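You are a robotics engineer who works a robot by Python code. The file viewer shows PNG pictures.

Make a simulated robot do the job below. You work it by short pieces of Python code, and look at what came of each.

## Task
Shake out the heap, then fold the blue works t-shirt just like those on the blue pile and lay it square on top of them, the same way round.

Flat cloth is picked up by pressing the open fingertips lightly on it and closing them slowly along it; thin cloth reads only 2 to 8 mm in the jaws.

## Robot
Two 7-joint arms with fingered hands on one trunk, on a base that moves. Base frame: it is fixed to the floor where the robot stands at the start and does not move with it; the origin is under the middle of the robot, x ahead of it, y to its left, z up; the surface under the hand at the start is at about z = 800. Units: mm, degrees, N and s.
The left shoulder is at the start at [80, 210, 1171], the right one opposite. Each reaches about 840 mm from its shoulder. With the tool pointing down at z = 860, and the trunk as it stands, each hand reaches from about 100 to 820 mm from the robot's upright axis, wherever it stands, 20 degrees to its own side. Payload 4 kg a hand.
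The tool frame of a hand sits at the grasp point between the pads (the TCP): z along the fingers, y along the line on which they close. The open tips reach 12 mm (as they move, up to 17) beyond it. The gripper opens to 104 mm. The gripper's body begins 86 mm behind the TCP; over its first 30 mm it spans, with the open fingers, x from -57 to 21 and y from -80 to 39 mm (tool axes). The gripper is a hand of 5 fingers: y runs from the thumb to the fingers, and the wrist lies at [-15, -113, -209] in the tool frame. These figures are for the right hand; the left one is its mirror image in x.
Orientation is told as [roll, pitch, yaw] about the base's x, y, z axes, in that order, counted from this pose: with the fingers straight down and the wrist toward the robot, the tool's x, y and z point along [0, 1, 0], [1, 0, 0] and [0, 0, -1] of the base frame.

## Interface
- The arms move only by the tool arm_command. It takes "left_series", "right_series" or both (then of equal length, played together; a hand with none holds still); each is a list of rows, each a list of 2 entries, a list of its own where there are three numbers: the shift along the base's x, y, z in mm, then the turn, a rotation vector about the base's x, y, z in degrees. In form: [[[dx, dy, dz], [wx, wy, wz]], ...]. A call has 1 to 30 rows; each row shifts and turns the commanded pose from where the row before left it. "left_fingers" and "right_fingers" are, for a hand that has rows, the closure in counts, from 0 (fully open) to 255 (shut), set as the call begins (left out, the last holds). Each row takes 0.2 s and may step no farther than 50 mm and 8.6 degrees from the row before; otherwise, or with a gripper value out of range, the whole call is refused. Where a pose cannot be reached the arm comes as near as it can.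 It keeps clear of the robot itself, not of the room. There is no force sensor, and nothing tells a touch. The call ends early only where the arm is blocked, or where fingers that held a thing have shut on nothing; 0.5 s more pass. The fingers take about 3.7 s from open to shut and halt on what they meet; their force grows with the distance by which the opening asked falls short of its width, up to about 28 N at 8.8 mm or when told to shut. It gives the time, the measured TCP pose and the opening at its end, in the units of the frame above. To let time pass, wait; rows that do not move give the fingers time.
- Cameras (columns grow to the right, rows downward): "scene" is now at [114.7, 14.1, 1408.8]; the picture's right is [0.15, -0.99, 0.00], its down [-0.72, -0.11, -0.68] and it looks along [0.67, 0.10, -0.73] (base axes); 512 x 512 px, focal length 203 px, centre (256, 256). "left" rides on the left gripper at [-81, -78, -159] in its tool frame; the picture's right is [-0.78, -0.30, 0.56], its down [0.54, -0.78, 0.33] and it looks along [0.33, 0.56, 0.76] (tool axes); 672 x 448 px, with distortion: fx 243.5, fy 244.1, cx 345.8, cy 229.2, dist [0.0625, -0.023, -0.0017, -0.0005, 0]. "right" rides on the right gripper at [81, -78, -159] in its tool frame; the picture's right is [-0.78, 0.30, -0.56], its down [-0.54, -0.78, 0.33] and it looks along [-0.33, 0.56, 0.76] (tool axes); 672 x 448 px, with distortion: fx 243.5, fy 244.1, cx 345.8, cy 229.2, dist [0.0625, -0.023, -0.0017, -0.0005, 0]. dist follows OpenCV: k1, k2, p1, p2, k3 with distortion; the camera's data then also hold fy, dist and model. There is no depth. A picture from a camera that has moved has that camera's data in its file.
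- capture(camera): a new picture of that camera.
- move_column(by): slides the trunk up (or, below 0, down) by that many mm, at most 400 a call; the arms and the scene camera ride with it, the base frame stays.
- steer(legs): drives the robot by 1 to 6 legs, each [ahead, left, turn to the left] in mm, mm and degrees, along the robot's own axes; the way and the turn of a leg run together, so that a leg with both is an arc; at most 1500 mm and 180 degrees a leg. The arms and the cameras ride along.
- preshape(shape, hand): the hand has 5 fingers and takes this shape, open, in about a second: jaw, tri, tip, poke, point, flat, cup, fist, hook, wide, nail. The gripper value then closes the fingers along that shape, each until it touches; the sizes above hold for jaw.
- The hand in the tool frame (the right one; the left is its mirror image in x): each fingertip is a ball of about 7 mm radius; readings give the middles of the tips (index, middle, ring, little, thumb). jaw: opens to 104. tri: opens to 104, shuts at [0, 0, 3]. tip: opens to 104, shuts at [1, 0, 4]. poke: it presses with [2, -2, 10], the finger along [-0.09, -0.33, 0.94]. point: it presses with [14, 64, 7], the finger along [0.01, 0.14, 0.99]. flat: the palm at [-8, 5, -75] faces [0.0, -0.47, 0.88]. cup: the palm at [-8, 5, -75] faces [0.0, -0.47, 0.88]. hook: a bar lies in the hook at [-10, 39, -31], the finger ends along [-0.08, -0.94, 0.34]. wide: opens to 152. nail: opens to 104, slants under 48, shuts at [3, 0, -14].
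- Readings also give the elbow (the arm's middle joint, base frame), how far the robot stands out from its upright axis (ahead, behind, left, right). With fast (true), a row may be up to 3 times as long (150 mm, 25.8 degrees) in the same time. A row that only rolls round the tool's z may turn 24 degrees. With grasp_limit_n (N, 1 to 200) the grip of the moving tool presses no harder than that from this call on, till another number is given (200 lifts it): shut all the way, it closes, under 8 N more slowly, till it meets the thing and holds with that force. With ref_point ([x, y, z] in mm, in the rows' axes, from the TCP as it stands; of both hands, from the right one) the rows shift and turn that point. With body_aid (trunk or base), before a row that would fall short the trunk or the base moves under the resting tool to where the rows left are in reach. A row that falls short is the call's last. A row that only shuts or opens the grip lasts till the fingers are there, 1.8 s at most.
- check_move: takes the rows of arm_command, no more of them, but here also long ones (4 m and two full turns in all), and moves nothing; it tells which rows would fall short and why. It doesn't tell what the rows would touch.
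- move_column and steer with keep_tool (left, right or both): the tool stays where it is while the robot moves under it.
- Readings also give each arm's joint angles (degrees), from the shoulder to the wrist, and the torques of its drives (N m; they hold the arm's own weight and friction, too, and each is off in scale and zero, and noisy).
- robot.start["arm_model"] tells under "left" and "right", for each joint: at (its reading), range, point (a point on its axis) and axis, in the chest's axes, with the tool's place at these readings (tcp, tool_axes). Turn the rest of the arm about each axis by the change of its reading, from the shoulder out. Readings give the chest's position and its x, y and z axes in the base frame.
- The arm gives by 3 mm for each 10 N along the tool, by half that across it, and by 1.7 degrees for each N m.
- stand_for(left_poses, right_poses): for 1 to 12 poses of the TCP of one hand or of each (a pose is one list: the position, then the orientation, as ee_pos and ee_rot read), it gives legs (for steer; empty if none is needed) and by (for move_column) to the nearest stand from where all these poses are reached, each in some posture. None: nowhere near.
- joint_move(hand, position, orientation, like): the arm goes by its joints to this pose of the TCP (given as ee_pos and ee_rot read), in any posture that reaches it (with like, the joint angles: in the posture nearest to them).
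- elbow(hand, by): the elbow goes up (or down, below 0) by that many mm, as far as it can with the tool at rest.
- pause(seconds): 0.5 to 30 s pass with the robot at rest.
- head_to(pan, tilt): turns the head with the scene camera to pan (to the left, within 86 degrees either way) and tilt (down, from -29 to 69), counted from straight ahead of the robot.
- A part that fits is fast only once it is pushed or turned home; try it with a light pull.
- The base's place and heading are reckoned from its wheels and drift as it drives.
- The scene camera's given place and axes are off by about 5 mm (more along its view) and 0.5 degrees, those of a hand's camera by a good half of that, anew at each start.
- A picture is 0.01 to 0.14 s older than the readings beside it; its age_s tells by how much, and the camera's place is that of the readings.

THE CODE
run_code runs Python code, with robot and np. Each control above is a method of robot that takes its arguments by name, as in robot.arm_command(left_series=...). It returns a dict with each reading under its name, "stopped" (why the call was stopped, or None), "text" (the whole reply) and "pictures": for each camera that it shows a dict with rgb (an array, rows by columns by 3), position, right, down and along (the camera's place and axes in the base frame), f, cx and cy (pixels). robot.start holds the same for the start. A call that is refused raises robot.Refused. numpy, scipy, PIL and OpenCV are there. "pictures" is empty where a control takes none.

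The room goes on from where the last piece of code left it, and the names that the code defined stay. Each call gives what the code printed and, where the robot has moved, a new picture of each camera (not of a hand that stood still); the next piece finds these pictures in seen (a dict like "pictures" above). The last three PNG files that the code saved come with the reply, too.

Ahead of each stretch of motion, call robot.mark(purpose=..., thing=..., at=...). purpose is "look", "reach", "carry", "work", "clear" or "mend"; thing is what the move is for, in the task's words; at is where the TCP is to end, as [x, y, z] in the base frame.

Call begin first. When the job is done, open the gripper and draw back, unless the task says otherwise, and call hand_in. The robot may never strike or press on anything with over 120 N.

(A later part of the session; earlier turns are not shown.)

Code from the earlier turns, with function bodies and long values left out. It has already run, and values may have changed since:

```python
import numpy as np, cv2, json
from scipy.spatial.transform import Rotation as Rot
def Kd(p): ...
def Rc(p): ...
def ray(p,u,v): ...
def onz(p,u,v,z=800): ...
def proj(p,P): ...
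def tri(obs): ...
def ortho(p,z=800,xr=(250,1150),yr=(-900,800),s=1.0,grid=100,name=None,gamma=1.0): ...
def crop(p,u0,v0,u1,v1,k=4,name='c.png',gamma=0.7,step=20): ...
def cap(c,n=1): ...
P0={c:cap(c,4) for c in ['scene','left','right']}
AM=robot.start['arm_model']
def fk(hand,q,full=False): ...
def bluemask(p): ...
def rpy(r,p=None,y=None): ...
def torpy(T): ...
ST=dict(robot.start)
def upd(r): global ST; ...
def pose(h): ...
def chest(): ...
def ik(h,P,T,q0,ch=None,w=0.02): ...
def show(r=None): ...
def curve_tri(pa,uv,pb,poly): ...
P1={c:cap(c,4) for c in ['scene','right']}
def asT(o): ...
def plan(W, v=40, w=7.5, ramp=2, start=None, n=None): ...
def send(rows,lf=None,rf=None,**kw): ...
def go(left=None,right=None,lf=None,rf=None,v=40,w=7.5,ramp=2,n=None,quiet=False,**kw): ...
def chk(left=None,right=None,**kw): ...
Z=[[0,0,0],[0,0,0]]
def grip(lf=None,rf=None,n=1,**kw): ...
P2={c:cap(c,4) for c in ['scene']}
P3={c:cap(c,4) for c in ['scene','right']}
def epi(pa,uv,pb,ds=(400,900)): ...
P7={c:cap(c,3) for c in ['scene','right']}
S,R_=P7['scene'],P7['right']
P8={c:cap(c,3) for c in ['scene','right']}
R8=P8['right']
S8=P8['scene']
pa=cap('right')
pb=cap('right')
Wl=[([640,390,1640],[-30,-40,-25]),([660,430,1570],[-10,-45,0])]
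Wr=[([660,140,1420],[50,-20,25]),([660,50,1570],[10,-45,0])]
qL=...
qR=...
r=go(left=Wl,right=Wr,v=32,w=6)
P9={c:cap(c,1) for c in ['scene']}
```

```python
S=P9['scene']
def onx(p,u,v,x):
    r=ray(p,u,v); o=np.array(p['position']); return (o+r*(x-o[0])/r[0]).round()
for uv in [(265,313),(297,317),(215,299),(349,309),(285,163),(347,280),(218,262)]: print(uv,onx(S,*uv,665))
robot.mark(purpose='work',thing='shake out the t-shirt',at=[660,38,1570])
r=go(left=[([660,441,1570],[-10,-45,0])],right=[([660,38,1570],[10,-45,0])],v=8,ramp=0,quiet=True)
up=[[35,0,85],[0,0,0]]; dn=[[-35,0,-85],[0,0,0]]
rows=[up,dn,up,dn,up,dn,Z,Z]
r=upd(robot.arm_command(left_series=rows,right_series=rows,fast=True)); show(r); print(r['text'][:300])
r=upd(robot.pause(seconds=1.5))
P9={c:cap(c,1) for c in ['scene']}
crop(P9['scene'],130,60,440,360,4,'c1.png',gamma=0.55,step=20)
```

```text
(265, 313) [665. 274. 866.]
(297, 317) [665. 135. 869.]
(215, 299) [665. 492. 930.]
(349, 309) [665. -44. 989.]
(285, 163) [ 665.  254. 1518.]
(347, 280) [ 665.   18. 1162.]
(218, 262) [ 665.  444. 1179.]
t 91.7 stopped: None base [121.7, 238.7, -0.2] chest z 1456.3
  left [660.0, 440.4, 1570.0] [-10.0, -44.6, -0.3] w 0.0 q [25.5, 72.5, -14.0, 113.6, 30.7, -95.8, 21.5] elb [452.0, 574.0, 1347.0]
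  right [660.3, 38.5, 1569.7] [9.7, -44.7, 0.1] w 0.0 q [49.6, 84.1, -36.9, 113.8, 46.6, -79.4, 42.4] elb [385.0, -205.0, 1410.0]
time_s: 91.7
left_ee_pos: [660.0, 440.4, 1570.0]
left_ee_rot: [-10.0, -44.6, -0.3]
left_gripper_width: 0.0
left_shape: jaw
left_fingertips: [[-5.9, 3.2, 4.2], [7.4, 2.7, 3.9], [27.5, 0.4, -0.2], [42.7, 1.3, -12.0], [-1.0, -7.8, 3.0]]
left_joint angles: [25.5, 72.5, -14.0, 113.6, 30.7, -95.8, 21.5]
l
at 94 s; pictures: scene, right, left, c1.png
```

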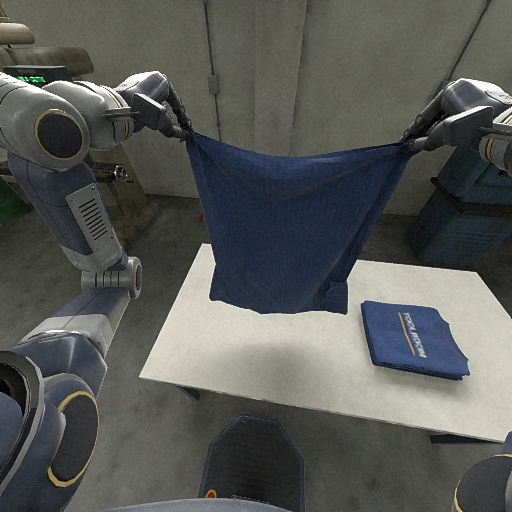

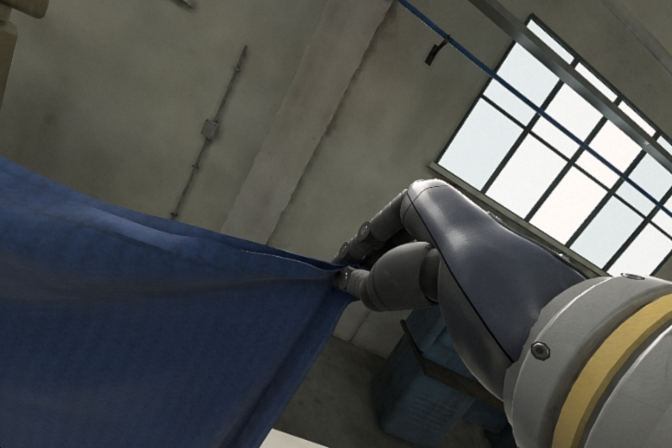

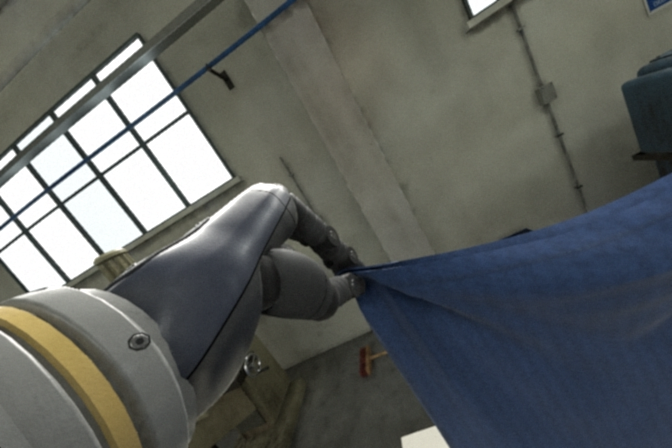

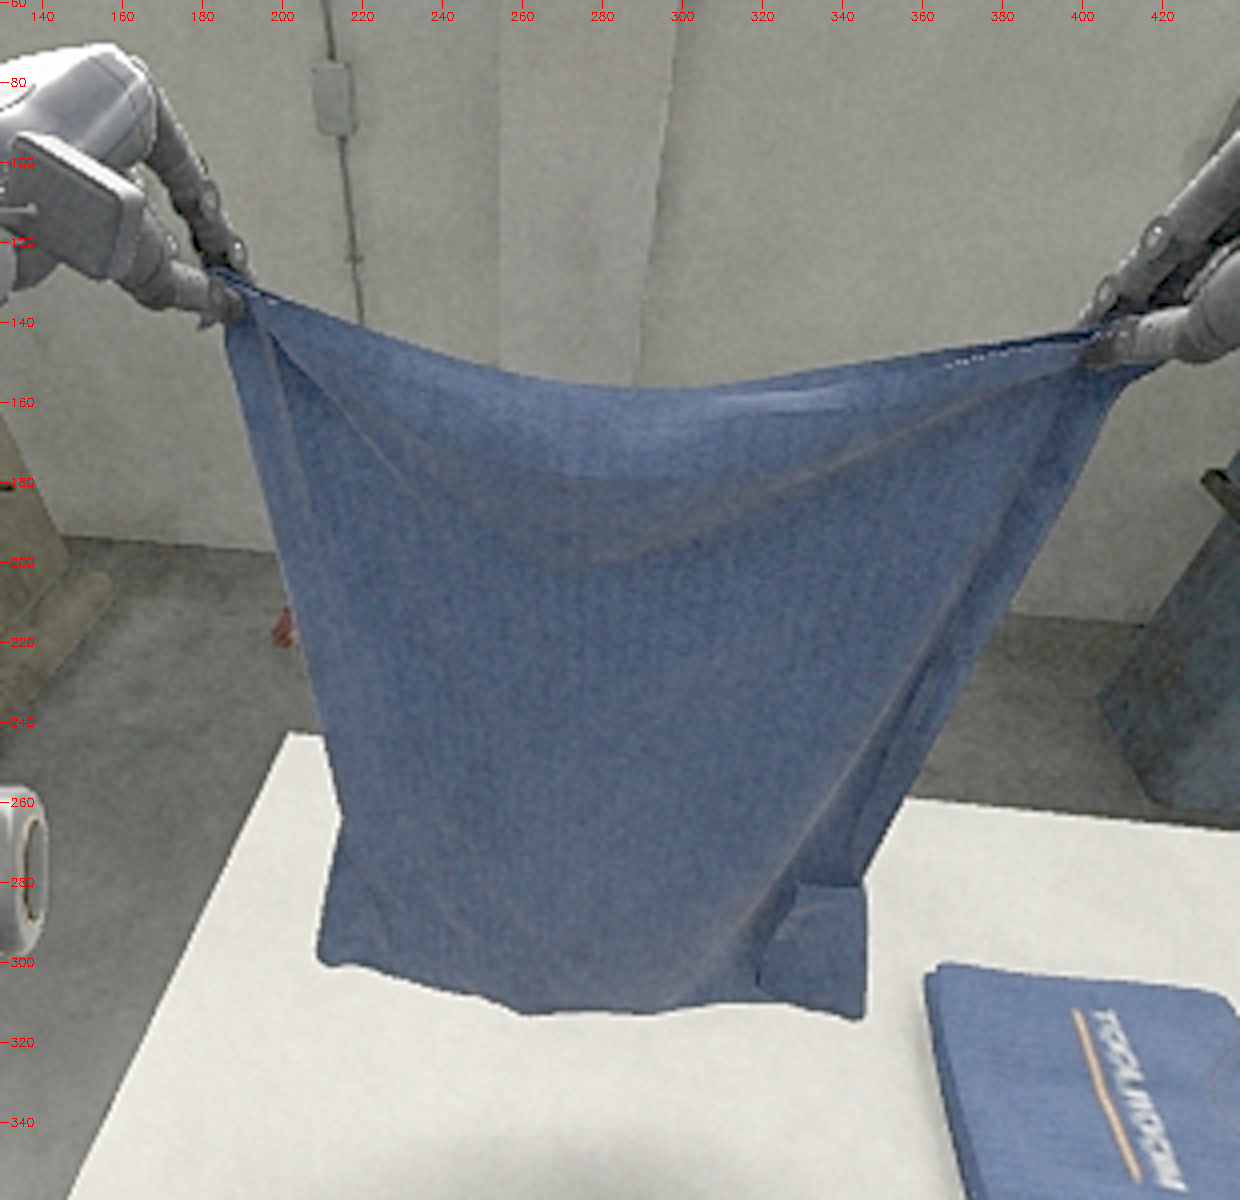

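```python
def CH(x,y,hd,z): 
    C=Rot.from_euler('z',hd,degrees=True).as_matrix(); return (np.array([x,y,z])+C@[3,1,0],C)
def best_ik(h,P,o,ch,seeds=None):
    T=asT(o); res=[]
    for q0 in seeds or [[30,70,-40,90,40,-70,30],[20,60,-10,90,20,-80,0],[50,50,-70,90,20,-60,60],[10,80,-60,60,60,-60,-30],[20,70,-50,90,0,-80,100]]:
        q,e,el=ik(h,P,T,q0,ch); rg=np.array(AM[h]['range']); mg=np.minimum(q-rg[:,0],rg[:,1]-q).min()
        res.append((e+max(0,15-mg)*0.1,q,e,el))
    res.sort(key=lambda x:x[0]); return res[0][1:]
def tst(ch,Pl,ol,Pr,orr):
    a=best_ik('left',Pl,ol,ch); b=best_ik('right',Pr,orr,ch)
    print(' L',Pl,ol,a[0],'err',a[1],'elb',a[2]); print(' R',Pr,orr,b[0],'err',b[1],'elb',b[2])
for hd in (0,-15):
    print('top',hd); ch=CH(70,600,hd,1456)
    tst(ch,[925,640,1520],[-10,-60,-35],[515,640,1520],[20,-45,-30])
    tst(ch,[925,640,1520],[20,-45,-50],[515,640,1520],[30,-40,-45])
    tst(ch,[905,400,1300],[10,-45,-55],[495,400,1300],[20,-20,-45])
print('mid'); ch=CH(230,330,-25,1250)
tst(ch,[905,400,1300],[10,-45,-55],[495,400,1300],[20,-20,-45])
tst(ch,[905,100,1000],[0,-15,-70],[495,100,1000],[10,0,-55])
tst(ch,[905,-60,820],[0,-15,-70],[495,-60,820],[10,0,-60])
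ch=CH(230,200,-25,1171)
tst(ch,[905,-60,820],[0,-10,-80],[495,-60,820],[10,0,-70])
```

```text
top 0
 L [925, 640, 1520] [-10, -60, -35] [ -0.   94.    5.5   4.   86.8 -41.3 -81.2] err 16.0 elb [ 451.  807. 1459.]
 R [515, 640, 1520] [20, -45, -30] [ -40.1   64.2  -29.4  104.3  -57.9 -113.    39.5] err 0.0 elb [ 358.  551. 1310.]
 L [925, 640, 1520] [20, -45, -50] [ -3.1  99.9 -11.9   4.   70.4 -35.6 -70.1] err 3.2 elb [ 449.  797. 1490.]
 R [515, 640, 1520] [30, -40, -45] [ -46.6   64.2  -23.5   98.6  -68.  -113.    47.7] err 0.0 elb [ 336.  574. 1309.]
 L [905, 400, 1300] [10, -45, -55] [-22.4  79.7   1.6   4.   86.3 -21.2 -98.2] err 54.6 elb [ 420.  698. 1384.]
 R [495, 400, 1300] [20, -20, -45] [   1.4   18.   -27.1  137.9  -38.7 -107.    47.8] err 0.0 elb [ 226.  379. 1165.]
top -15
 L [925, 640, 1520] [-10, -60, -35] [ 19.3  81.   -3.1  31.4  81.6 -46.3 -60.8] err 0.0 elb [ 494.  805. 1390.]
 R [515, 640, 1520] [20, -45, -30] [ -20.9  120.1  -91.8   95.4   38.4 -113.   111.3] err 0.0 elb [ 353.  382. 1607.]
 L [925, 640, 1520] [20, -45, -50] [ 23.   85.2 -26.1  39.7  65.5 -42.8 -43.7] err 0.0 elb [ 495.  832. 1415.]
 R [515, 640, 1520] [30, -40, -45] [ -49.7   69.7  -32.7   89.5  -51.4 -113.    59.4] err 0.0 elb [ 326.  524. 1337.]
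 L [905, 400, 1300] [10, -45, -55] [ -5.6  79.3   2.5   4.   84.  -26.3 -96.8] err 0.8 elb [ 474.  678. 1382.]
 R [495, 400, 1300] [20, -20, -45] [  -8.1   26.7  -31.9  126.1  -32.1 -105.    54.2] err 0.0 elb [ 211.  351. 1181.]
mid
 L [905, 400, 1300] [10, -45, -55] [ 52.8  64.  -19.2  90.5  71.9 -72.  -25.7] err 0.0 elb [ 620.  613. 1103.]
 R [495, 400, 1300] [20, -20, -45] [ -35.7  122.   -86.4   93.1   69.9 -113.   134.6] err 101.6 elb [ 468.  133. 1409.]
 L [905, 100, 1000] [0, -15, -70] [ 14.8  61.7 -39.4  49.   63.2 -57.4 -36.1] err 0.0 elb [ 646.  453. 1095.]
 R [495, 100, 1000] [10, 0, -55] [  66.8  -28.3 -101.1  135.6  -54.   -97.8   32.4] err 0.0 elb [199. 244. 984.]
 L [905, -60, 820] [0, -15, -70] [-14.7  64.1 -17.6   4.   69.1 -25.  -67.1] err 58.1 elb [ 596.  323. 1103.]
 R [495, -60, 820] [10, 0, -60] [ 31.  -15.6 -22.7 111.6 -14.9 -60.   30.4] err 0.0 elb [153. 183. 966.]
 L [905, -60, 820] [0, -10, -80] [  0.8  69.3 -40.2  11.5  82.  -52.1 -68. ] err 0.0 elb [ 648.  255. 1052.]
 R [495, -60, 820] [10, 0, -70] [ -3.   -9.7 -33.9 123.2 -40.5 -96.2  72.6] err 0.0 elb [148. -10. 878.]
at 94 s; pictures: none, as the robot has not moved
```

```python
S1=P1['scene']
X,e=tri([(S1,241,408),(P0['right'],66,392)]);print(X,e)
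X,e=tri([(S1,282,412),(P0['right'],155,414)]);print(X,e)
for uv in [(241,408),(282,412),(199,441),(317,463),(188,495)]: print(uv,onz(S1,*uv,X[2]).round())
print('leg',tri([(S1,160,363),(P2['scene'],188,391)]))
ch=CH(80,790,-45,1456); print('start')
tst(ch,[950,690,1500],[-10,-50,-50],[540,690,1500],[20,-45,-30])
tst(ch,[950,690,1500],[-10,-45,-65],[540,690,1500],[20,-45,-45])
print('A'); tst(ch,[855,540,1320],[-10,-30,-70],[440,540,1320],[20,-20,-50])
ch=CH(80,290,-45,1116); print('F')
tst(ch,[855,40,980],[-10,-30,-70],[440,40,980],[20,-20,-50])
tst(ch,[855,-50,825],[-10,-15,-70],[440,-50,825],[15,0,-60])
tst(ch,[855,-50,825],[10,-15,-70],[440,-50,825],[15,0,-70])
```

```text
[234.14909758 104.45386487 181.6706249 ] [array([-0.1, -0. ]), array([0.3, 0.1])]
[244.9055093  -98.09380093 211.10722357] [array([1.4, 0.1]), array([-2.5, -0.5])]
(241, 408) [231. 102. 211.]
(282, 412) [245. -92. 211.]
(199, 441) [ 91. 260. 211.]
(317, 463) [  97. -245.  211.]
(188, 495) [-63. 250. 211.]
leg (array([412.09739863, 692.99073433, -46.29795789]), [array([ 0., -0.]), array([0., 0.])])
start
 L [950, 690, 1500] [-10, -50, -50] [ 47.9  82.4  -4.   32.7  77.2 -63.  -53.5] err 0.0 elb [ 579.  897. 1398.]
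 R [540, 690, 1500] [20, -45, -30] [-26.7  79.5 -58.2  97.6  -1.4 -91.7  71.6] err 0.0 elb [ 261.  476. 1392.]
 L [950, 690, 1500] [-10, -45, -65] [ 48.   97.6  -0.7   4.   80.2 -75.2 -69.4] err 22.2 elb [ 584.  897. 1477.]
 R [540, 690, 1500] [20, -45, -45] [-46.6  70.5 -42.1  87.7 -30.4 -99.7  61.1] err 0.0 elb [ 266.  578. 1342.]
A
 L [855, 540, 1320] [-10, -30, -70] [ 35.   72.9 -14.6  31.5  73.9 -69.6 -55.6] err 0.0 elb [ 563.  838. 1350.]
 R [440, 540, 1320] [20, -20, -50] [ -22.7   37.6  -34.6  117.3  -19.5 -102.7   55.8] err 0.0 elb [ 141.  509. 1209.]
F
 L [855, 40, 980] [-10, -30, -70] [ 35.   72.9 -14.6  31.5  73.9 -69.6 -55.6] err 0.0 elb [ 563.  338. 1010.]
 R [440, 40, 980] [20, -20, -50] [ -22.7   37.6  -34.6  117.3  -19.5 -102.7   55.8] err 0.0 elb [141.   9. 869.]
 L [855, -50, 825] [-10, -15, -70] [ 20.2  76.2 -15.7   4.   67.1 -52.5 -63.3] err 28.0 elb [ 547.  266. 1027.]
 R [440, -50, 825] [15, 0, -60] [ 10.8  39.3 -61.   99.8   5.2 -92.1  74.1] err 0.0 elb [ 77. -77. 878.]
 L [855, -50, 825] [10, -15, -70] [ 15.8  67.5  -4.1  21.   37.4 -44.8 -56.1] err 0.0 elb [521. 251. 984.]
 R [440, -50, 825] [15, 0, -70] [  5.9  40.5 -60.2  97.7   0.9 -98.4  84.4] err 0.0 elb [ 93. -72. 882.]
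at 94 s; pictures: none, as the robot has not moved
```

```python
def leg_to(x,y,hd):
    x0,y0,h0=ST['robot x, y, heading']; th=np.radians(hd-h0); a=np.radians(h0)+th/2
    D=np.array([x-x0,y-y0]); v=np.array([[np.cos(a),np.sin(a)],[-np.sin(a),np.cos(a)]])@D
    if abs(th)>1e-4: v=v*(th/2)/np.sin(th/2)
    return [round(float(v[0]),1),round(float(v[1]),1),round(float(hd-h0),1)]
def drive(x,y,hd,**kw):
    r=upd(robot.steer(legs=[leg_to(x,y,hd)],**kw)); show(r); return r
robot.mark(purpose='carry',thing='t-shirt, to spread it face down on the table',at=[520,680,1530])
print(leg_to(95,790,-45))
r=drive(95,790,-45)
Wl=[([800,640,1550],[5,-45,-52]),([925,680,1530],[20,-42,-60])]
Wr=[([420,480,1550],[15,-45,-40]),([515,680,1530],[20,-42,-40])]
print(pose('left')[0],pose('right')[0])
```

```text
[-242.6, 511.6, -44.8]
t 98.1 stopped: None base [99.8, 785.2, -47.1] chest z 1456.3
  left [614.5, 531.6, 1570.5] [-10.1, -44.7, -47.3] w 0.0 q [25.5, 72.5, -14.0, 113.6, 30.6, -95.8, 21.6] elb [571.0, 773.0, 1348.0]
  right [320.2, 257.6, 1570.3] [9.6, -44.8, -46.9] w 0.0 q [49.6, 84.1, -37.0, 113.8, 46.6, -79.4, 42.4] elb [-45.0, 292.0, 1410.0]
[ 614.5  531.6 1570.5] [ 320.2  257.6 1570.3]
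at 98 s; pictures: scene, right, left
```

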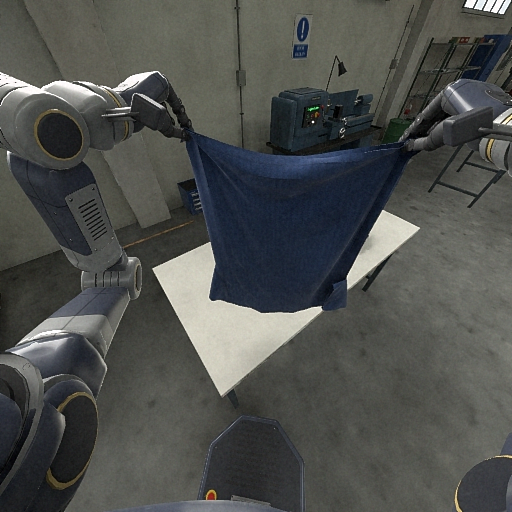

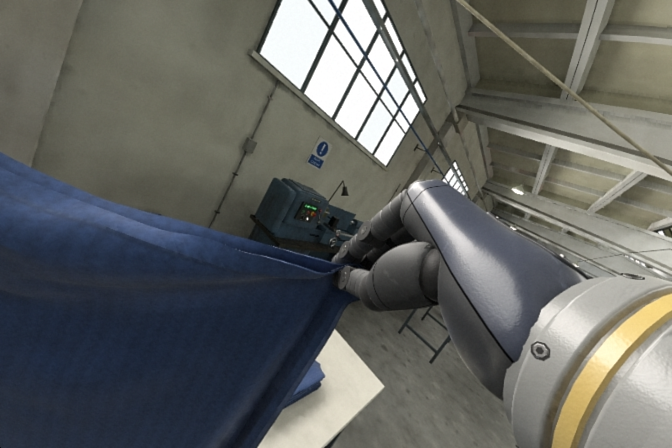

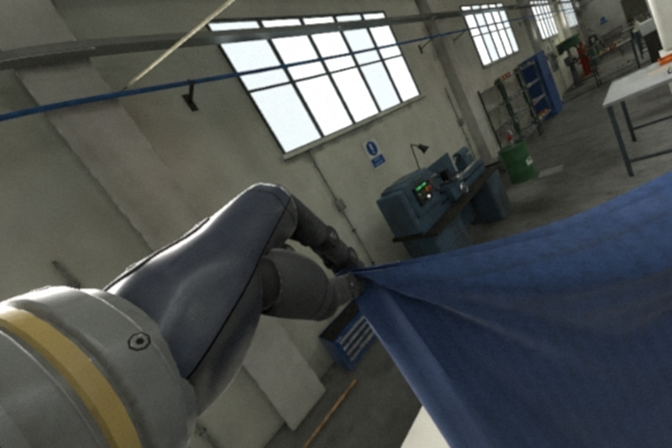

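```python
def pair(mid,ang,sep):
    d=np.array([np.cos(np.radians(ang)),np.sin(np.radians(ang)),0])*sep/2; m=np.array(mid,float); return m+d,m-d
def pairW(lst):
    Wl=[];Wr=[]
    for mid,ang,sep,ol,orr in lst:
        a,b=pair(mid,ang,sep); Wl.append((a,ol)); Wr.append((b,orr))
    return dict(left=Wl,right=Wr)
W=pairW([((560,490,1560),29,404,[0,-44,-50],[13,-44,-44]),((645,585,1550),14,406,[10,-43,-53],[16,-43,-41]),((720,675,1535),0,408,[20,-42,-57],[20,-42,-38])])
chk(**W)
```

```text
every row is in reach
left fingertips at the last pose, as now bent (base frame): [[923.0, 667.0, 1533.0], [933.0, 676.0, 1535.0], [942.0, 693.0, 1542.0], [945.0, 708.0, 1555.0], [922.0, 678.0, 1528.0]]
right fingertips at the last pose, as now bent (base frame): [[525.0, 678.0, 1536.0], [514.0, 663.0, 1529.0], [505.0, 649.0, 1528.0], [491.0, 637.0, 1533.0], [515.0, 677.0, 1529.0]]
at 101 s; pictures: scene
```

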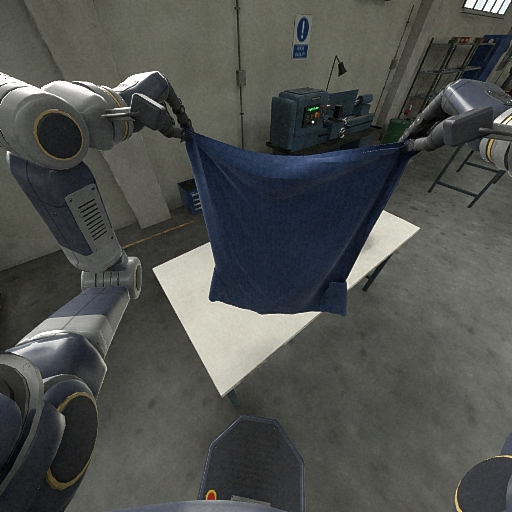

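```python
r=go(**W,v=35,w=5)
r=upd(robot.head_to(pan=35,tilt=50))
P10={c:cap(c,1) for c in ['scene']}
crop(P10['scene'],150,60,400,400,4,'c1.png',gamma=0.55,step=20)
```

```text
t 105.4 stopped: None base [99.8, 785.2, -47.1] chest z 1456.5
  left [923.2, 674.7, 1535.2] [20.2, -42.2, -57.1] w 0.0 q [45.9, 74.5, -7.2, 69.8, 42.5, -66.5, -32.9] elb [593.0, 868.0, 1357.0]
  right [516.9, 674.5, 1534.5] [20.1, -42.1, -38.1] w 0.0 q [-22.8, 105.5, -71.8, 99.1, 24.3, -103.5, 91.8] elb [259.0, 449.0, 1531.0]
at 108 s; pictures: scene, right, left, c1.png
```

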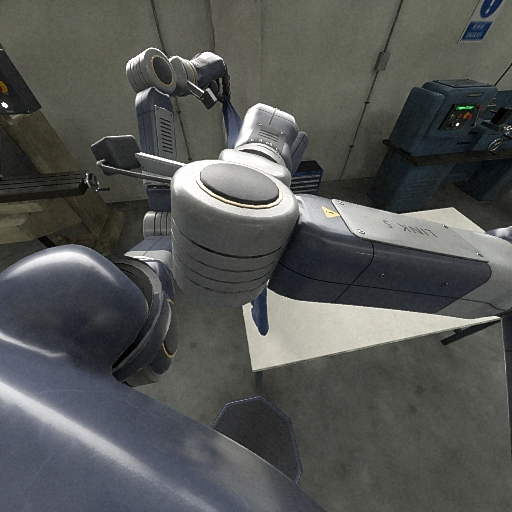

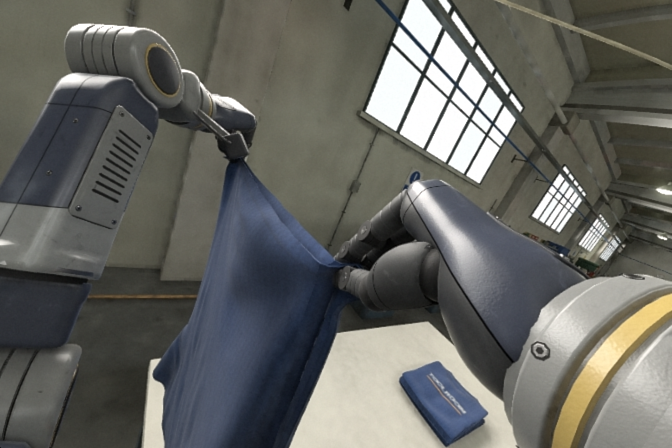

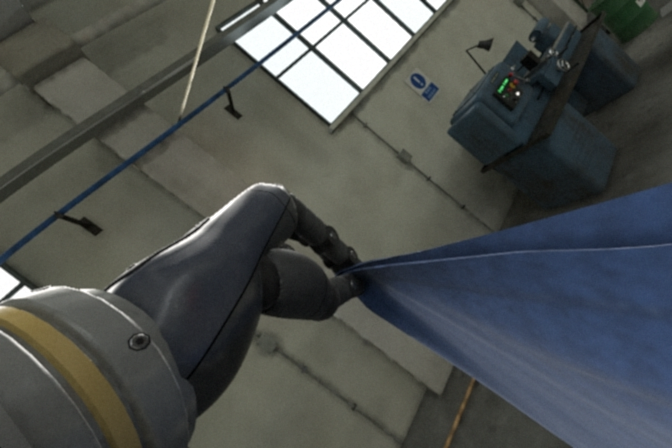

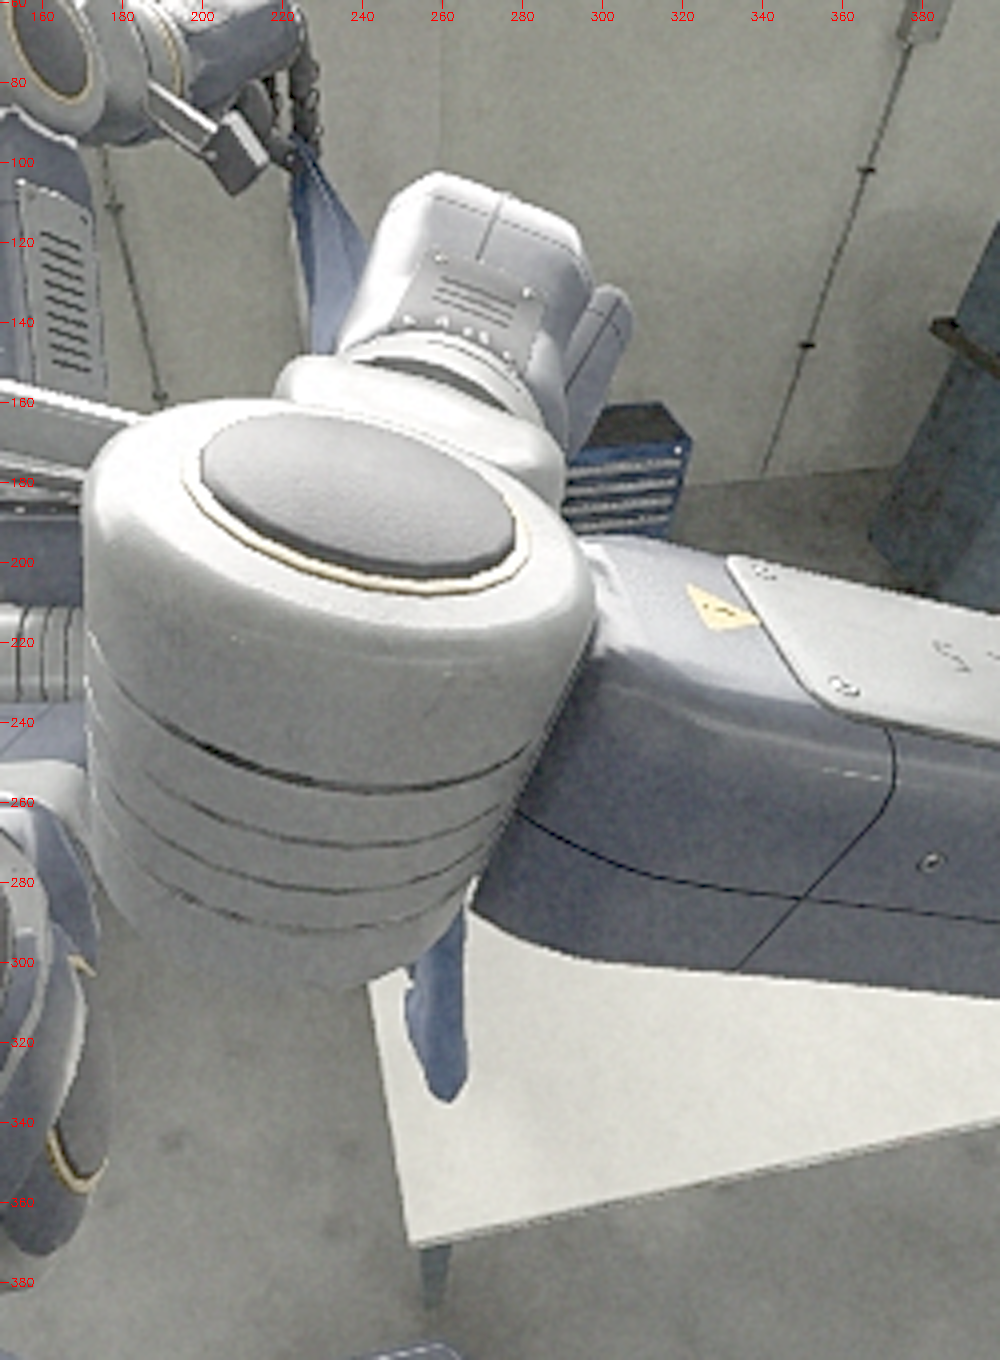

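```python
S=P10['scene']; print('table corner',onz(S,252,370).round())
W=pairW([((665,672,1505),0,410,[20,-38,-60],[20,-38,-42]),((650,620,1430),0,412,[20,-32,-63],[20,-30,-47]),((650,510,1320),0,412,[20,-25,-66],[20,-22,-52])])
chk(**W)
```

```text
table corner [368. 729. 800.]
right hand would fall short: row 1, 2 (row 1: the arm would meet the robot's body; short by 36.0 mm and 3.0 degrees; another posture of the arm reaches the last pose; with body_aid the robot looks for a place from which the rows are in reach)
left fingertips at the last pose, as now bent (base frame): [[854.0, 503.0, 1317.0], [864.0, 509.0, 1319.0], [878.0, 524.0, 1329.0], [885.0, 534.0, 1345.0], [855.0, 516.0, 1315.0]]
right fingertips at the last pose, as now bent (base frame): [[452.0, 510.0, 1320.0], [437.0, 501.0, 1313.0], [425.0, 491.0, 1312.0], [410.0, 480.0, 1318.0], [442.0, 514.0, 1316.0]]
at 109 s; pictures: scene
```

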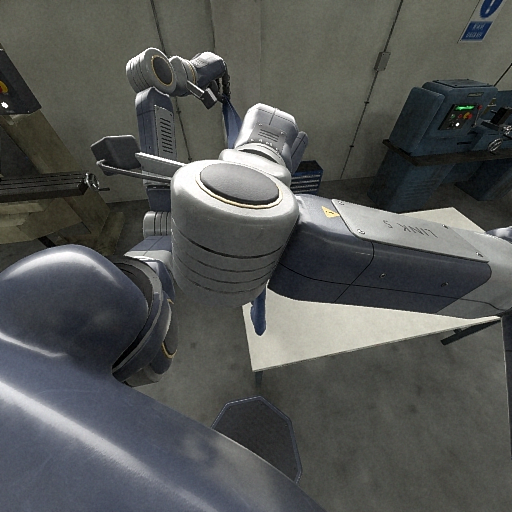

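```python
W=pairW([((700,668,1490),0,410,[20,-38,-60],[25,-35,-38]),((682,615,1420),0,412,[22,-34,-62],[25,-27,-43]),((675,510,1320),0,412,[25,-28,-64],[22,-20,-50])])
chk(**W)
ch=CH(100,285,-47,1116); 
tst(ch,[881,-60,825],[25,-15,-68],[469,-60,825],[15,0,-65])
tst(ch,[881,-60,825],[30,-20,-62],[469,-60,825],[15,0,-65])
```

```text
every row is in reach
left fingertips at the last pose, as now bent (base frame): [[880.0, 503.0, 1316.0], [890.0, 510.0, 1320.0], [901.0, 525.0, 1330.0], [906.0, 536.0, 1347.0], [880.0, 516.0, 1314.0]]
right fingertips at the last pose, as now bent (base frame): [[477.0, 511.0, 1320.0], [463.0, 501.0, 1313.0], [451.0, 490.0, 1311.0], [436.0, 479.0, 1316.0], [467.0, 515.0, 1316.0]]
 L [881, -60, 825] [25, -15, -68] [ 27.8  64.9 -55.6  37.   41.  -31.6 -20.2] err 0.0 elb [566. 297. 980.]
 R [469, -60, 825] [15, 0, -65] [  5.   42.5 -59.9  94.9   4.7 -93.3  79.6] err 0.0 elb [108. -82. 888.]
 L [881, -60, 825] [30, -20, -62] [ 28.5  61.9 -61.   42.7  13.8 -29.8  10.4] err 0.0 elb [560. 303. 967.]
 R [469, -60, 825] [15, 0, -65] [  5.   42.5 -59.9  94.9   4.7 -93.3  79.6] err 0.0 elb [108. -82. 888.]
at 109 s; pictures: scene
```

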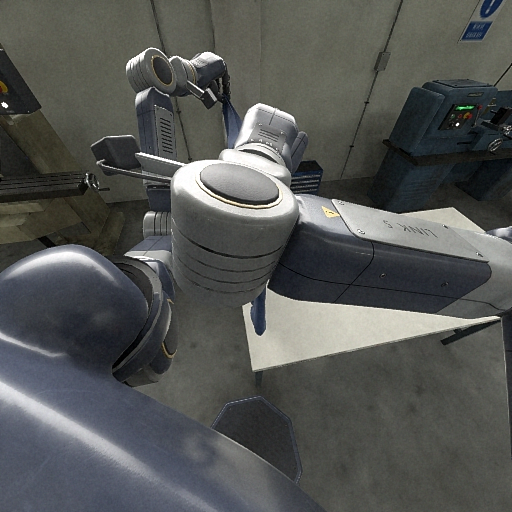

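```python
robot.mark(purpose='work',thing='spread the t-shirt face down on the table',at=[469,-60,825])
r=go(**W,v=28,w=5)
P11={c:cap(c,1) for c in ['scene','right']}
crop(P11['scene'],150,140,400,400,4,'c1.png',gamma=0.55,step=20)
```

```text
t 111.6 stopped: None base [99.8, 785.2, -47.1] chest z 1455.9
  left [880.8, 509.8, 1320.0] [24.9, -27.8, -63.9] w 0.0 q [30.8, 55.6, -20.7, 69.1, 24.4, -52.4, -27.6] elb [538.0, 812.0, 1271.0]
  right [468.1, 509.8, 1319.8] [21.8, -19.9, -49.8] w 0.0 q [10.5, 78.2, -81.7, 116.4, 22.1, -93.6, 101.2] elb [142.0, 328.0, 1392.0]
at 113 s; pictures: scene, right, left, c1.png
```

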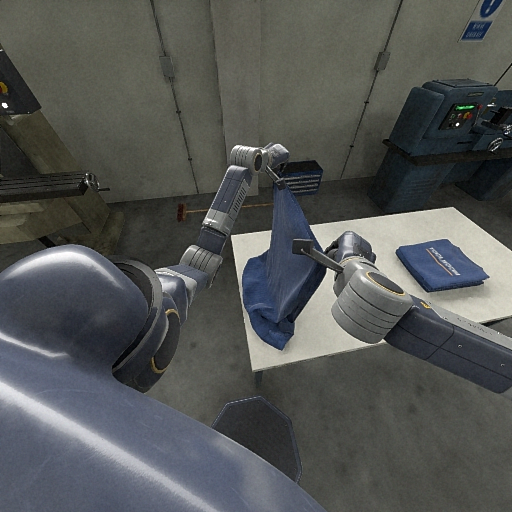

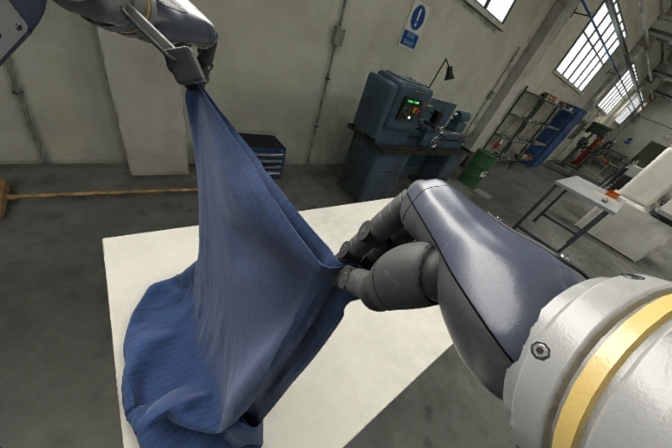

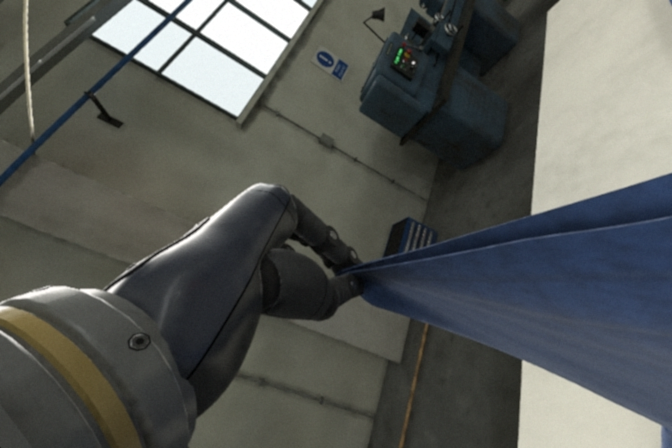

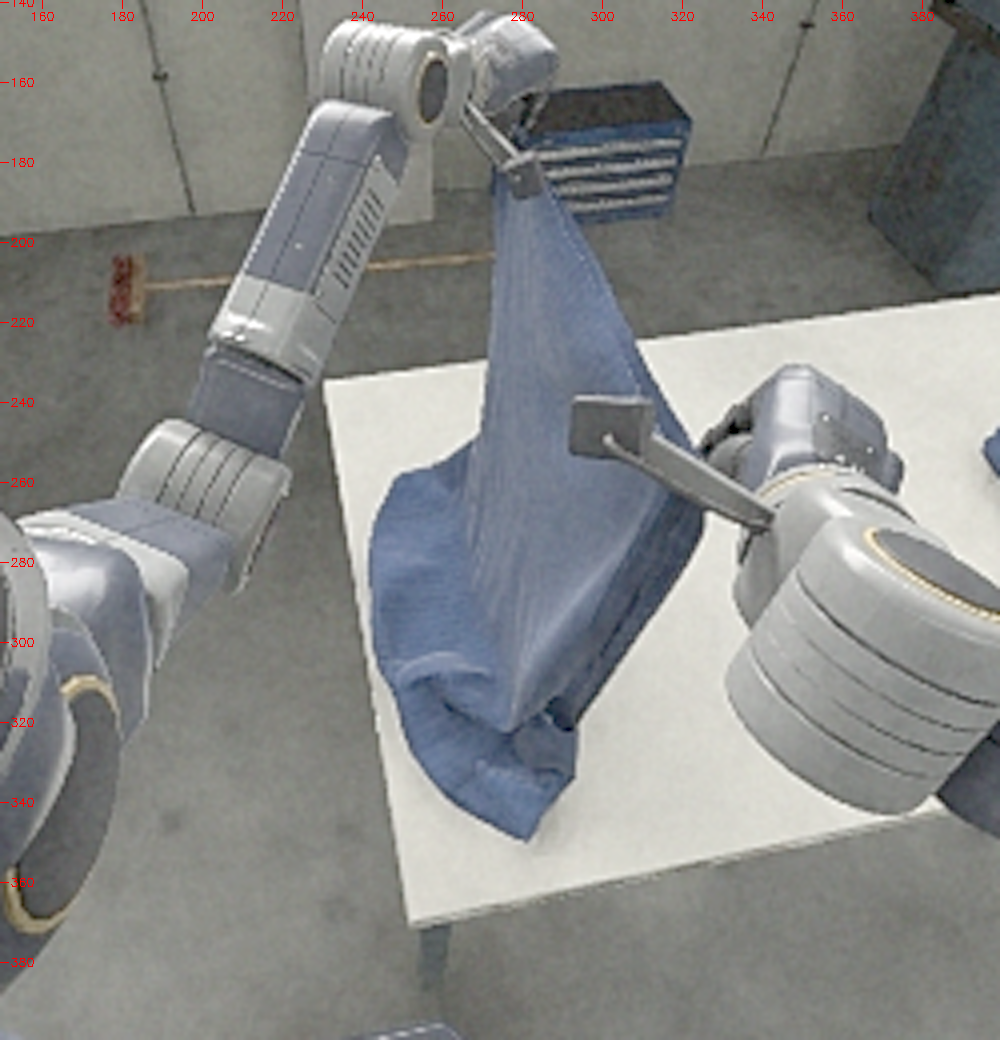

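```python
S=P11['scene']; print('foot',onz(S,258,388,0).round(), 'neck',onz(S,243,300).round())
r=drive(100,490,-47)
a=cap('scene'); crop(a,120,140,400,400,3,'c1.png',gamma=0.55,step=20)
r=upd(robot.move_column(by=-300)); show(r)
```

```text
foot [397. 692.   0.] neck [670. 712. 800.]
t 115.4 stopped: None base [93.0, 493.8, -46.8] chest z 1455.8
  left [877.9, 219.7, 1319.9] [24.9, -27.8, -63.5] w 0.0 q [30.9, 55.5, -20.7, 69.2, 24.4, -52.4, -27.6] elb [533.0, 522.0, 1271.0]
  right [465.2, 216.7, 1319.8] [22.0, -19.7, -49.5] w 0.0 q [10.5, 78.1, -81.5, 116.4, 22.3, -93.6, 101.2] elb [140.0, 34.0, 1391.0]
t 120.7 stopped: None base [93.1, 494.0, -46.8] chest z 1156.0
  left [877.3, 221.8, 1021.7] [24.9, -27.9, -63.5] w 0.0 q [30.7, 55.7, -20.6, 69.1, 24.4, -52.4, -27.6] elb [534.0, 521.0, 972.0]
  right [464.6, 219.0, 1020.8] [22.0, -19.8, -49.4] w 0.0 q [10.6, 78.1, -81.4, 116.3, 22.3, -93.5, 101.0] elb [140.0, 34.0, 1091.0]
at 121 s; pictures: scene, right, left, c1.png
```

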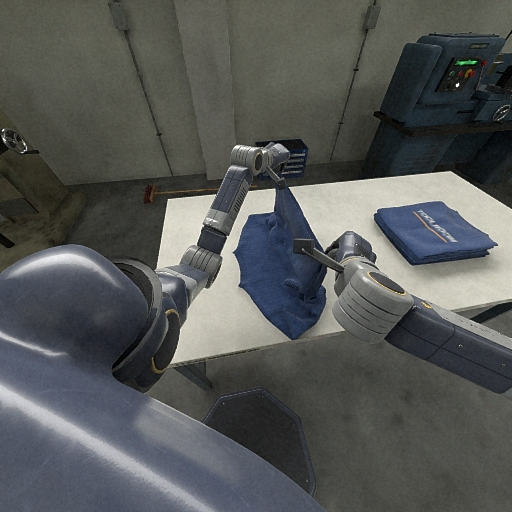

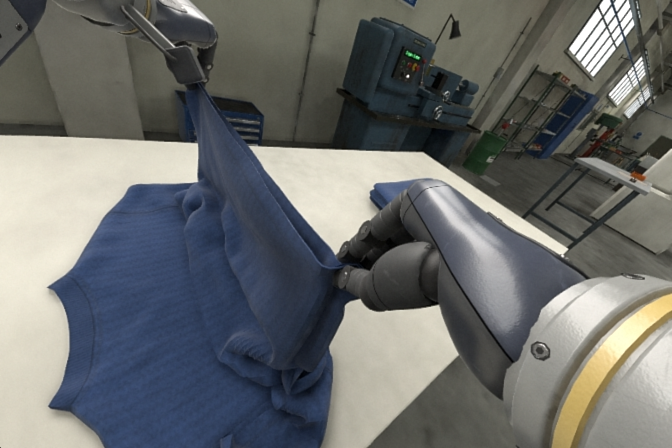

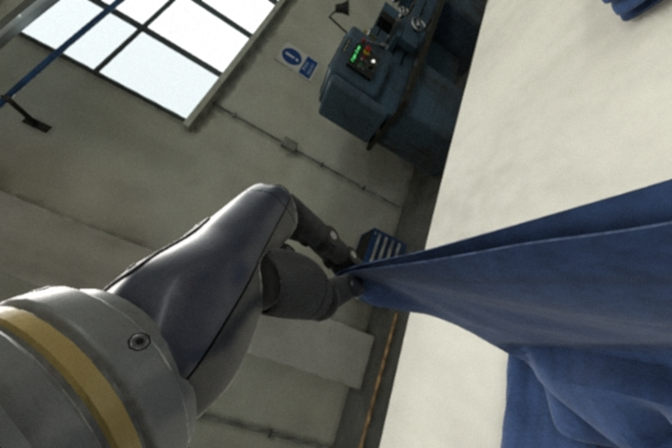

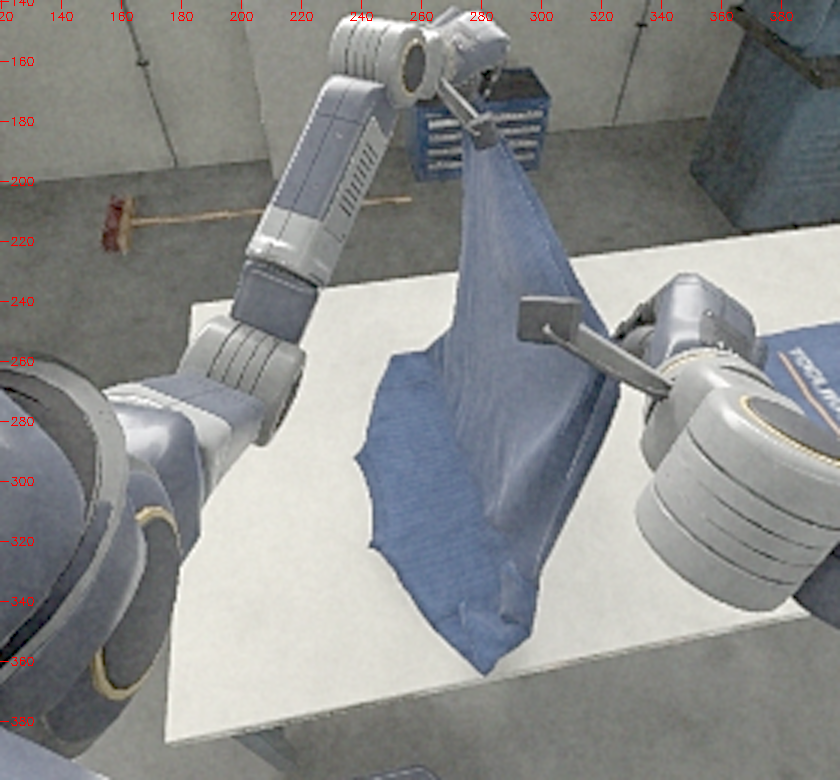

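```python
P12={c:cap(c,3) for c in ['scene','right']}
ortho(P12['scene'],xr=(300,1150),yr=(-600,800),name='o1.png',gamma=0.6)
ortho(P12['right'],xr=(300,1150),yr=(-600,800),name='o2.png',gamma=0.6)
```

```text
at 126 s; pictures: o1.png, o2.png
```

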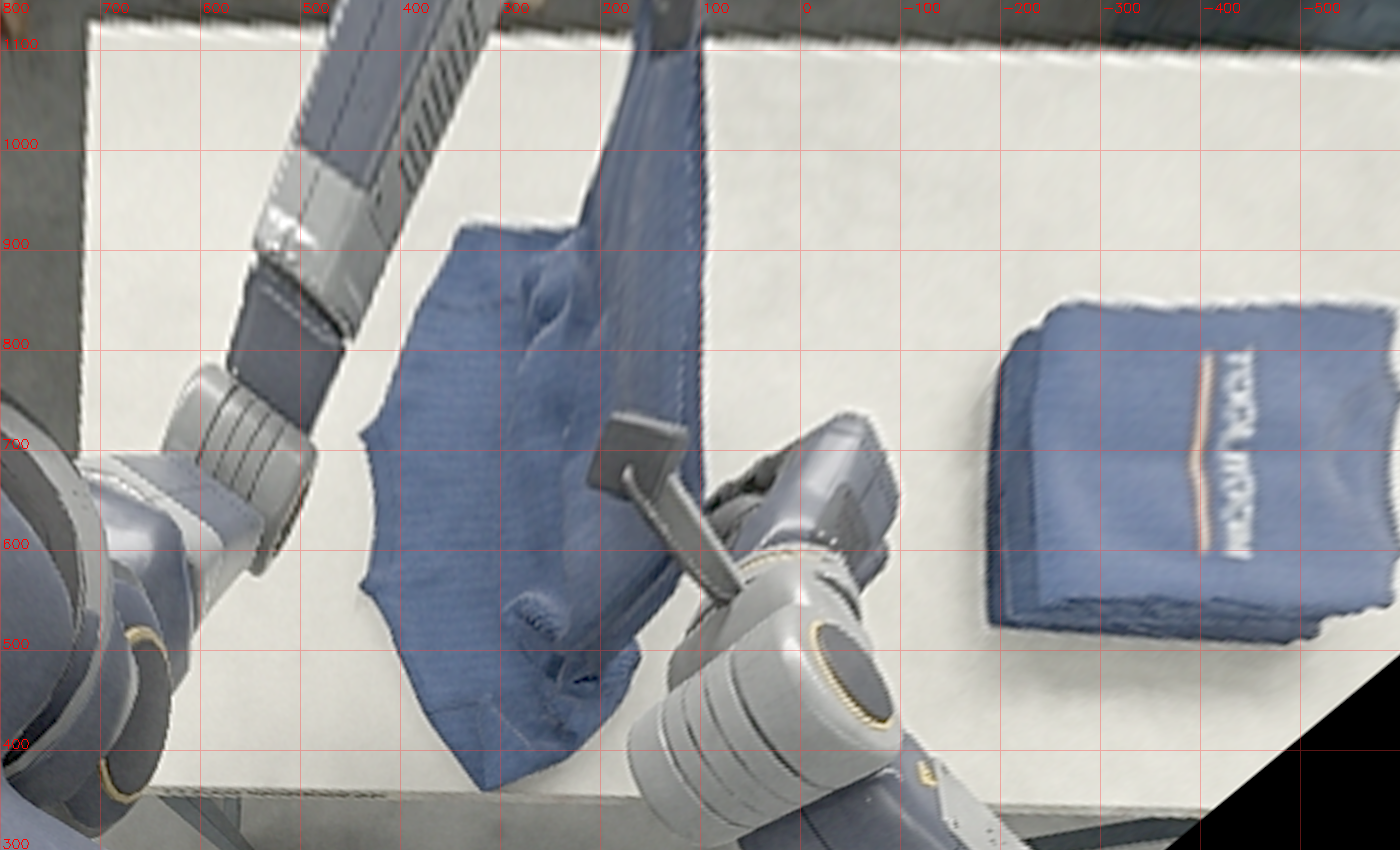

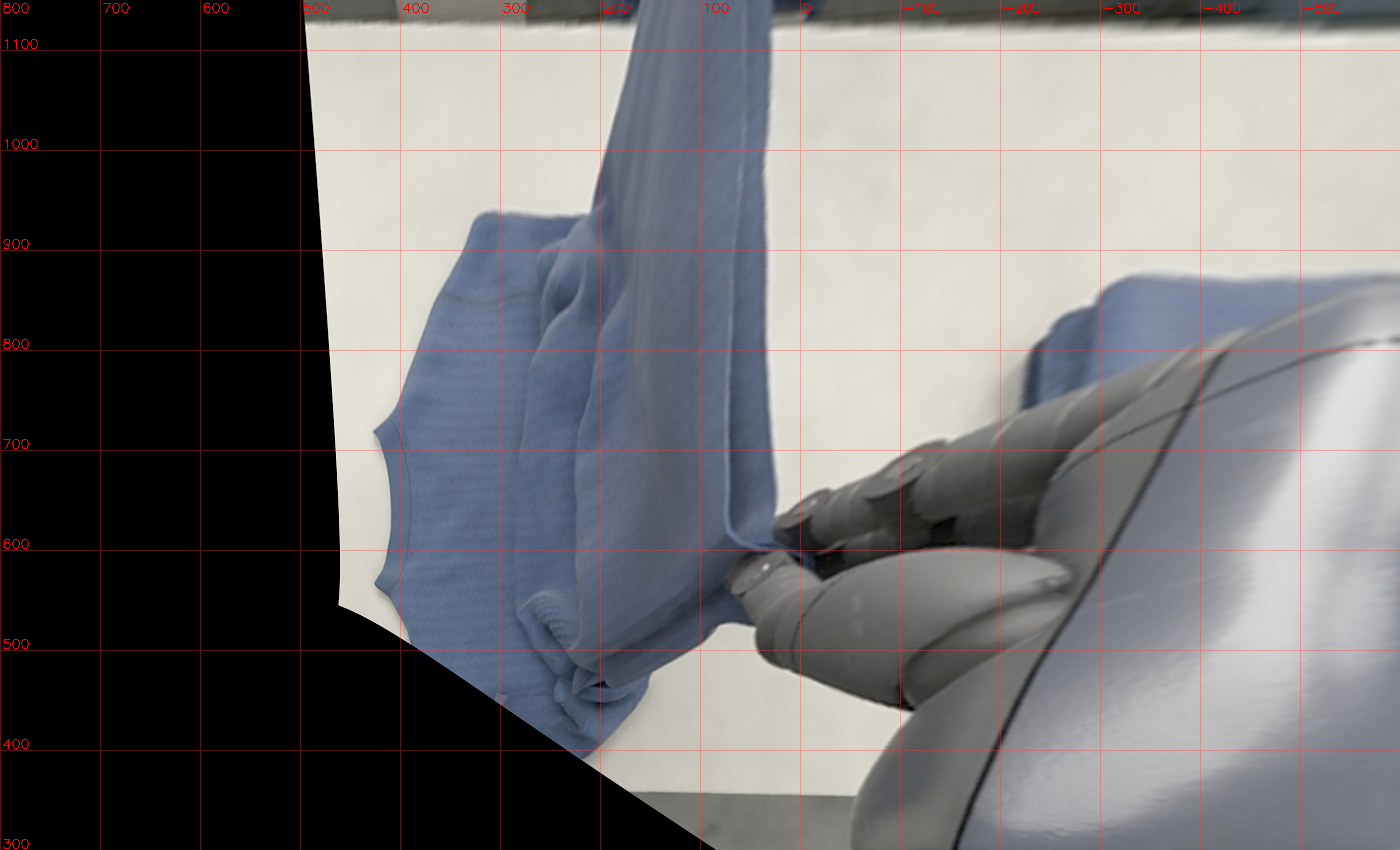

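```python
def barline(p,z=845):
    im=ortho(p,z=z,xr=(560,820),yr=(-420,-280),s=2,grid=0).astype(float)
    w=np.clip(im[...,0]-im[...,2]+10,0,None)
    ys=-280-np.arange(im.shape[1])/2; xs=820-np.arange(im.shape[0])/2
    return xs,(w*ys).sum(1)/np.maximum(w.sum(1),1e-6),w.sum(1)
for nm,p in [('P0',P0['scene']),('P2',P2['scene']),('P3',P3['scene']),('P7',P7['scene']),('P9',P9['scene']),('P12',P12['scene'])]:
    xs,y,w=barline(p); 
    print(nm,np.round(p['position']),[ (int(xs[i]),round(y[i],1)) for i in range(80,470,30) if w[i]>100])
crop(P12['scene'],365,190,505,275,10,'c1.png',gamma=0.55,step=10)
crop(P1['right'],300,215,490,430,6,'c2.png',gamma=0.55,step=10)
```

```text
P0 [ 115.   14. 1409.] [(780, np.float64(-340.5)), (750, np.float64(-310.6)), (735, np.float64(-308.0)), (720, np.float64(-319.0)), (705, np.float64(-324.4)), (690, np.float64(-320.0)), (675, np.float64(-322.9)), (660, np.float64(-324.6)), (645, np.float64(-324.7)), (630, np.float64(-324.2)), (615, np.float64(-328.7)), (600, np.float64(-331.9))]
P2 [ 236.  252. 1410.] [(765, np.float64(-328.6)), (750, np.float64(-327.9)), (735, np.float64(-329.5)), (720, np.float64(-326.4)), (705, np.float64(-329.3)), (690, np.float64(-324.0)), (675, np.float64(-325.7)), (660, np.float64(-325.1)), (645, np.float64(-329.1)), (630, np.float64(-328.0)), (615, np.float64(-333.4)), (600, np.float64(-334.7))]
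P3 [ 238.  252. 1693.] [(765, np.float64(-324.2)), (750, np.float64(-323.6)), (735, np.float64(-323.1)), (720, np.float64(-322.5)), (705, np.float64(-323.5)), (690, np.float64(-321.3)), (675, np.float64(-321.8)), (660, np.float64(-321.1)), (645, np.float64(-322.9)), (630, np.float64(-323.3)), (615, np.float64(-325.0)), (600, np.float64(-329.1))]
P7 [ 238.  251. 1695.] [(780, np.float64(-337.9)), (765, np.float64(-360.0)), (750, np.float64(-368.2)), (735, np.float64(-365.3)), (720, np.float64(-358.6)), (705, np.float64(-325.5)), (690, np.float64(-322.3)), (675, np.float64(-343.0)), (660, np.float64(-349.9)), (645, np.float64(-355.8)), (630, np.float64(-359.6)), (615, np.float64(-361.5)), (600, np.float64(-358.6))]
P9 [ 238.  251. 1695.] [(765, np.float64(-324.7)), (750, np.float64(-323.5)), (735, np.float64(-323.3)), (720, np.float64(-322.8)), (705, np.float64(-323.2)), (690, np.float64(-321.4)), (675, np.float64(-322.1)), (660, np.float64(-321.5)), (645, np.float64(-322.8)), (630, np.float64(-323.3)), (615, np.float64(-324.7)), (600, np.float64(-329.1))]
P12 [ 198.  454. 1390.] [(735, np.float64(-341.1)), (720, np.float64(-339.7)), (705, np.float64(-337.9)), (690, np.float64(-336.8)), (675, np.float64(-334.7)), (660, np.float64(-331.5)), (645, np.float64(-330.8)), (630, np.float64(-334.7)), (615, np.float64(-336.7)), (600, np.float64(-337.0))]
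at 126 s; pictures: c1.png, c2.png
```

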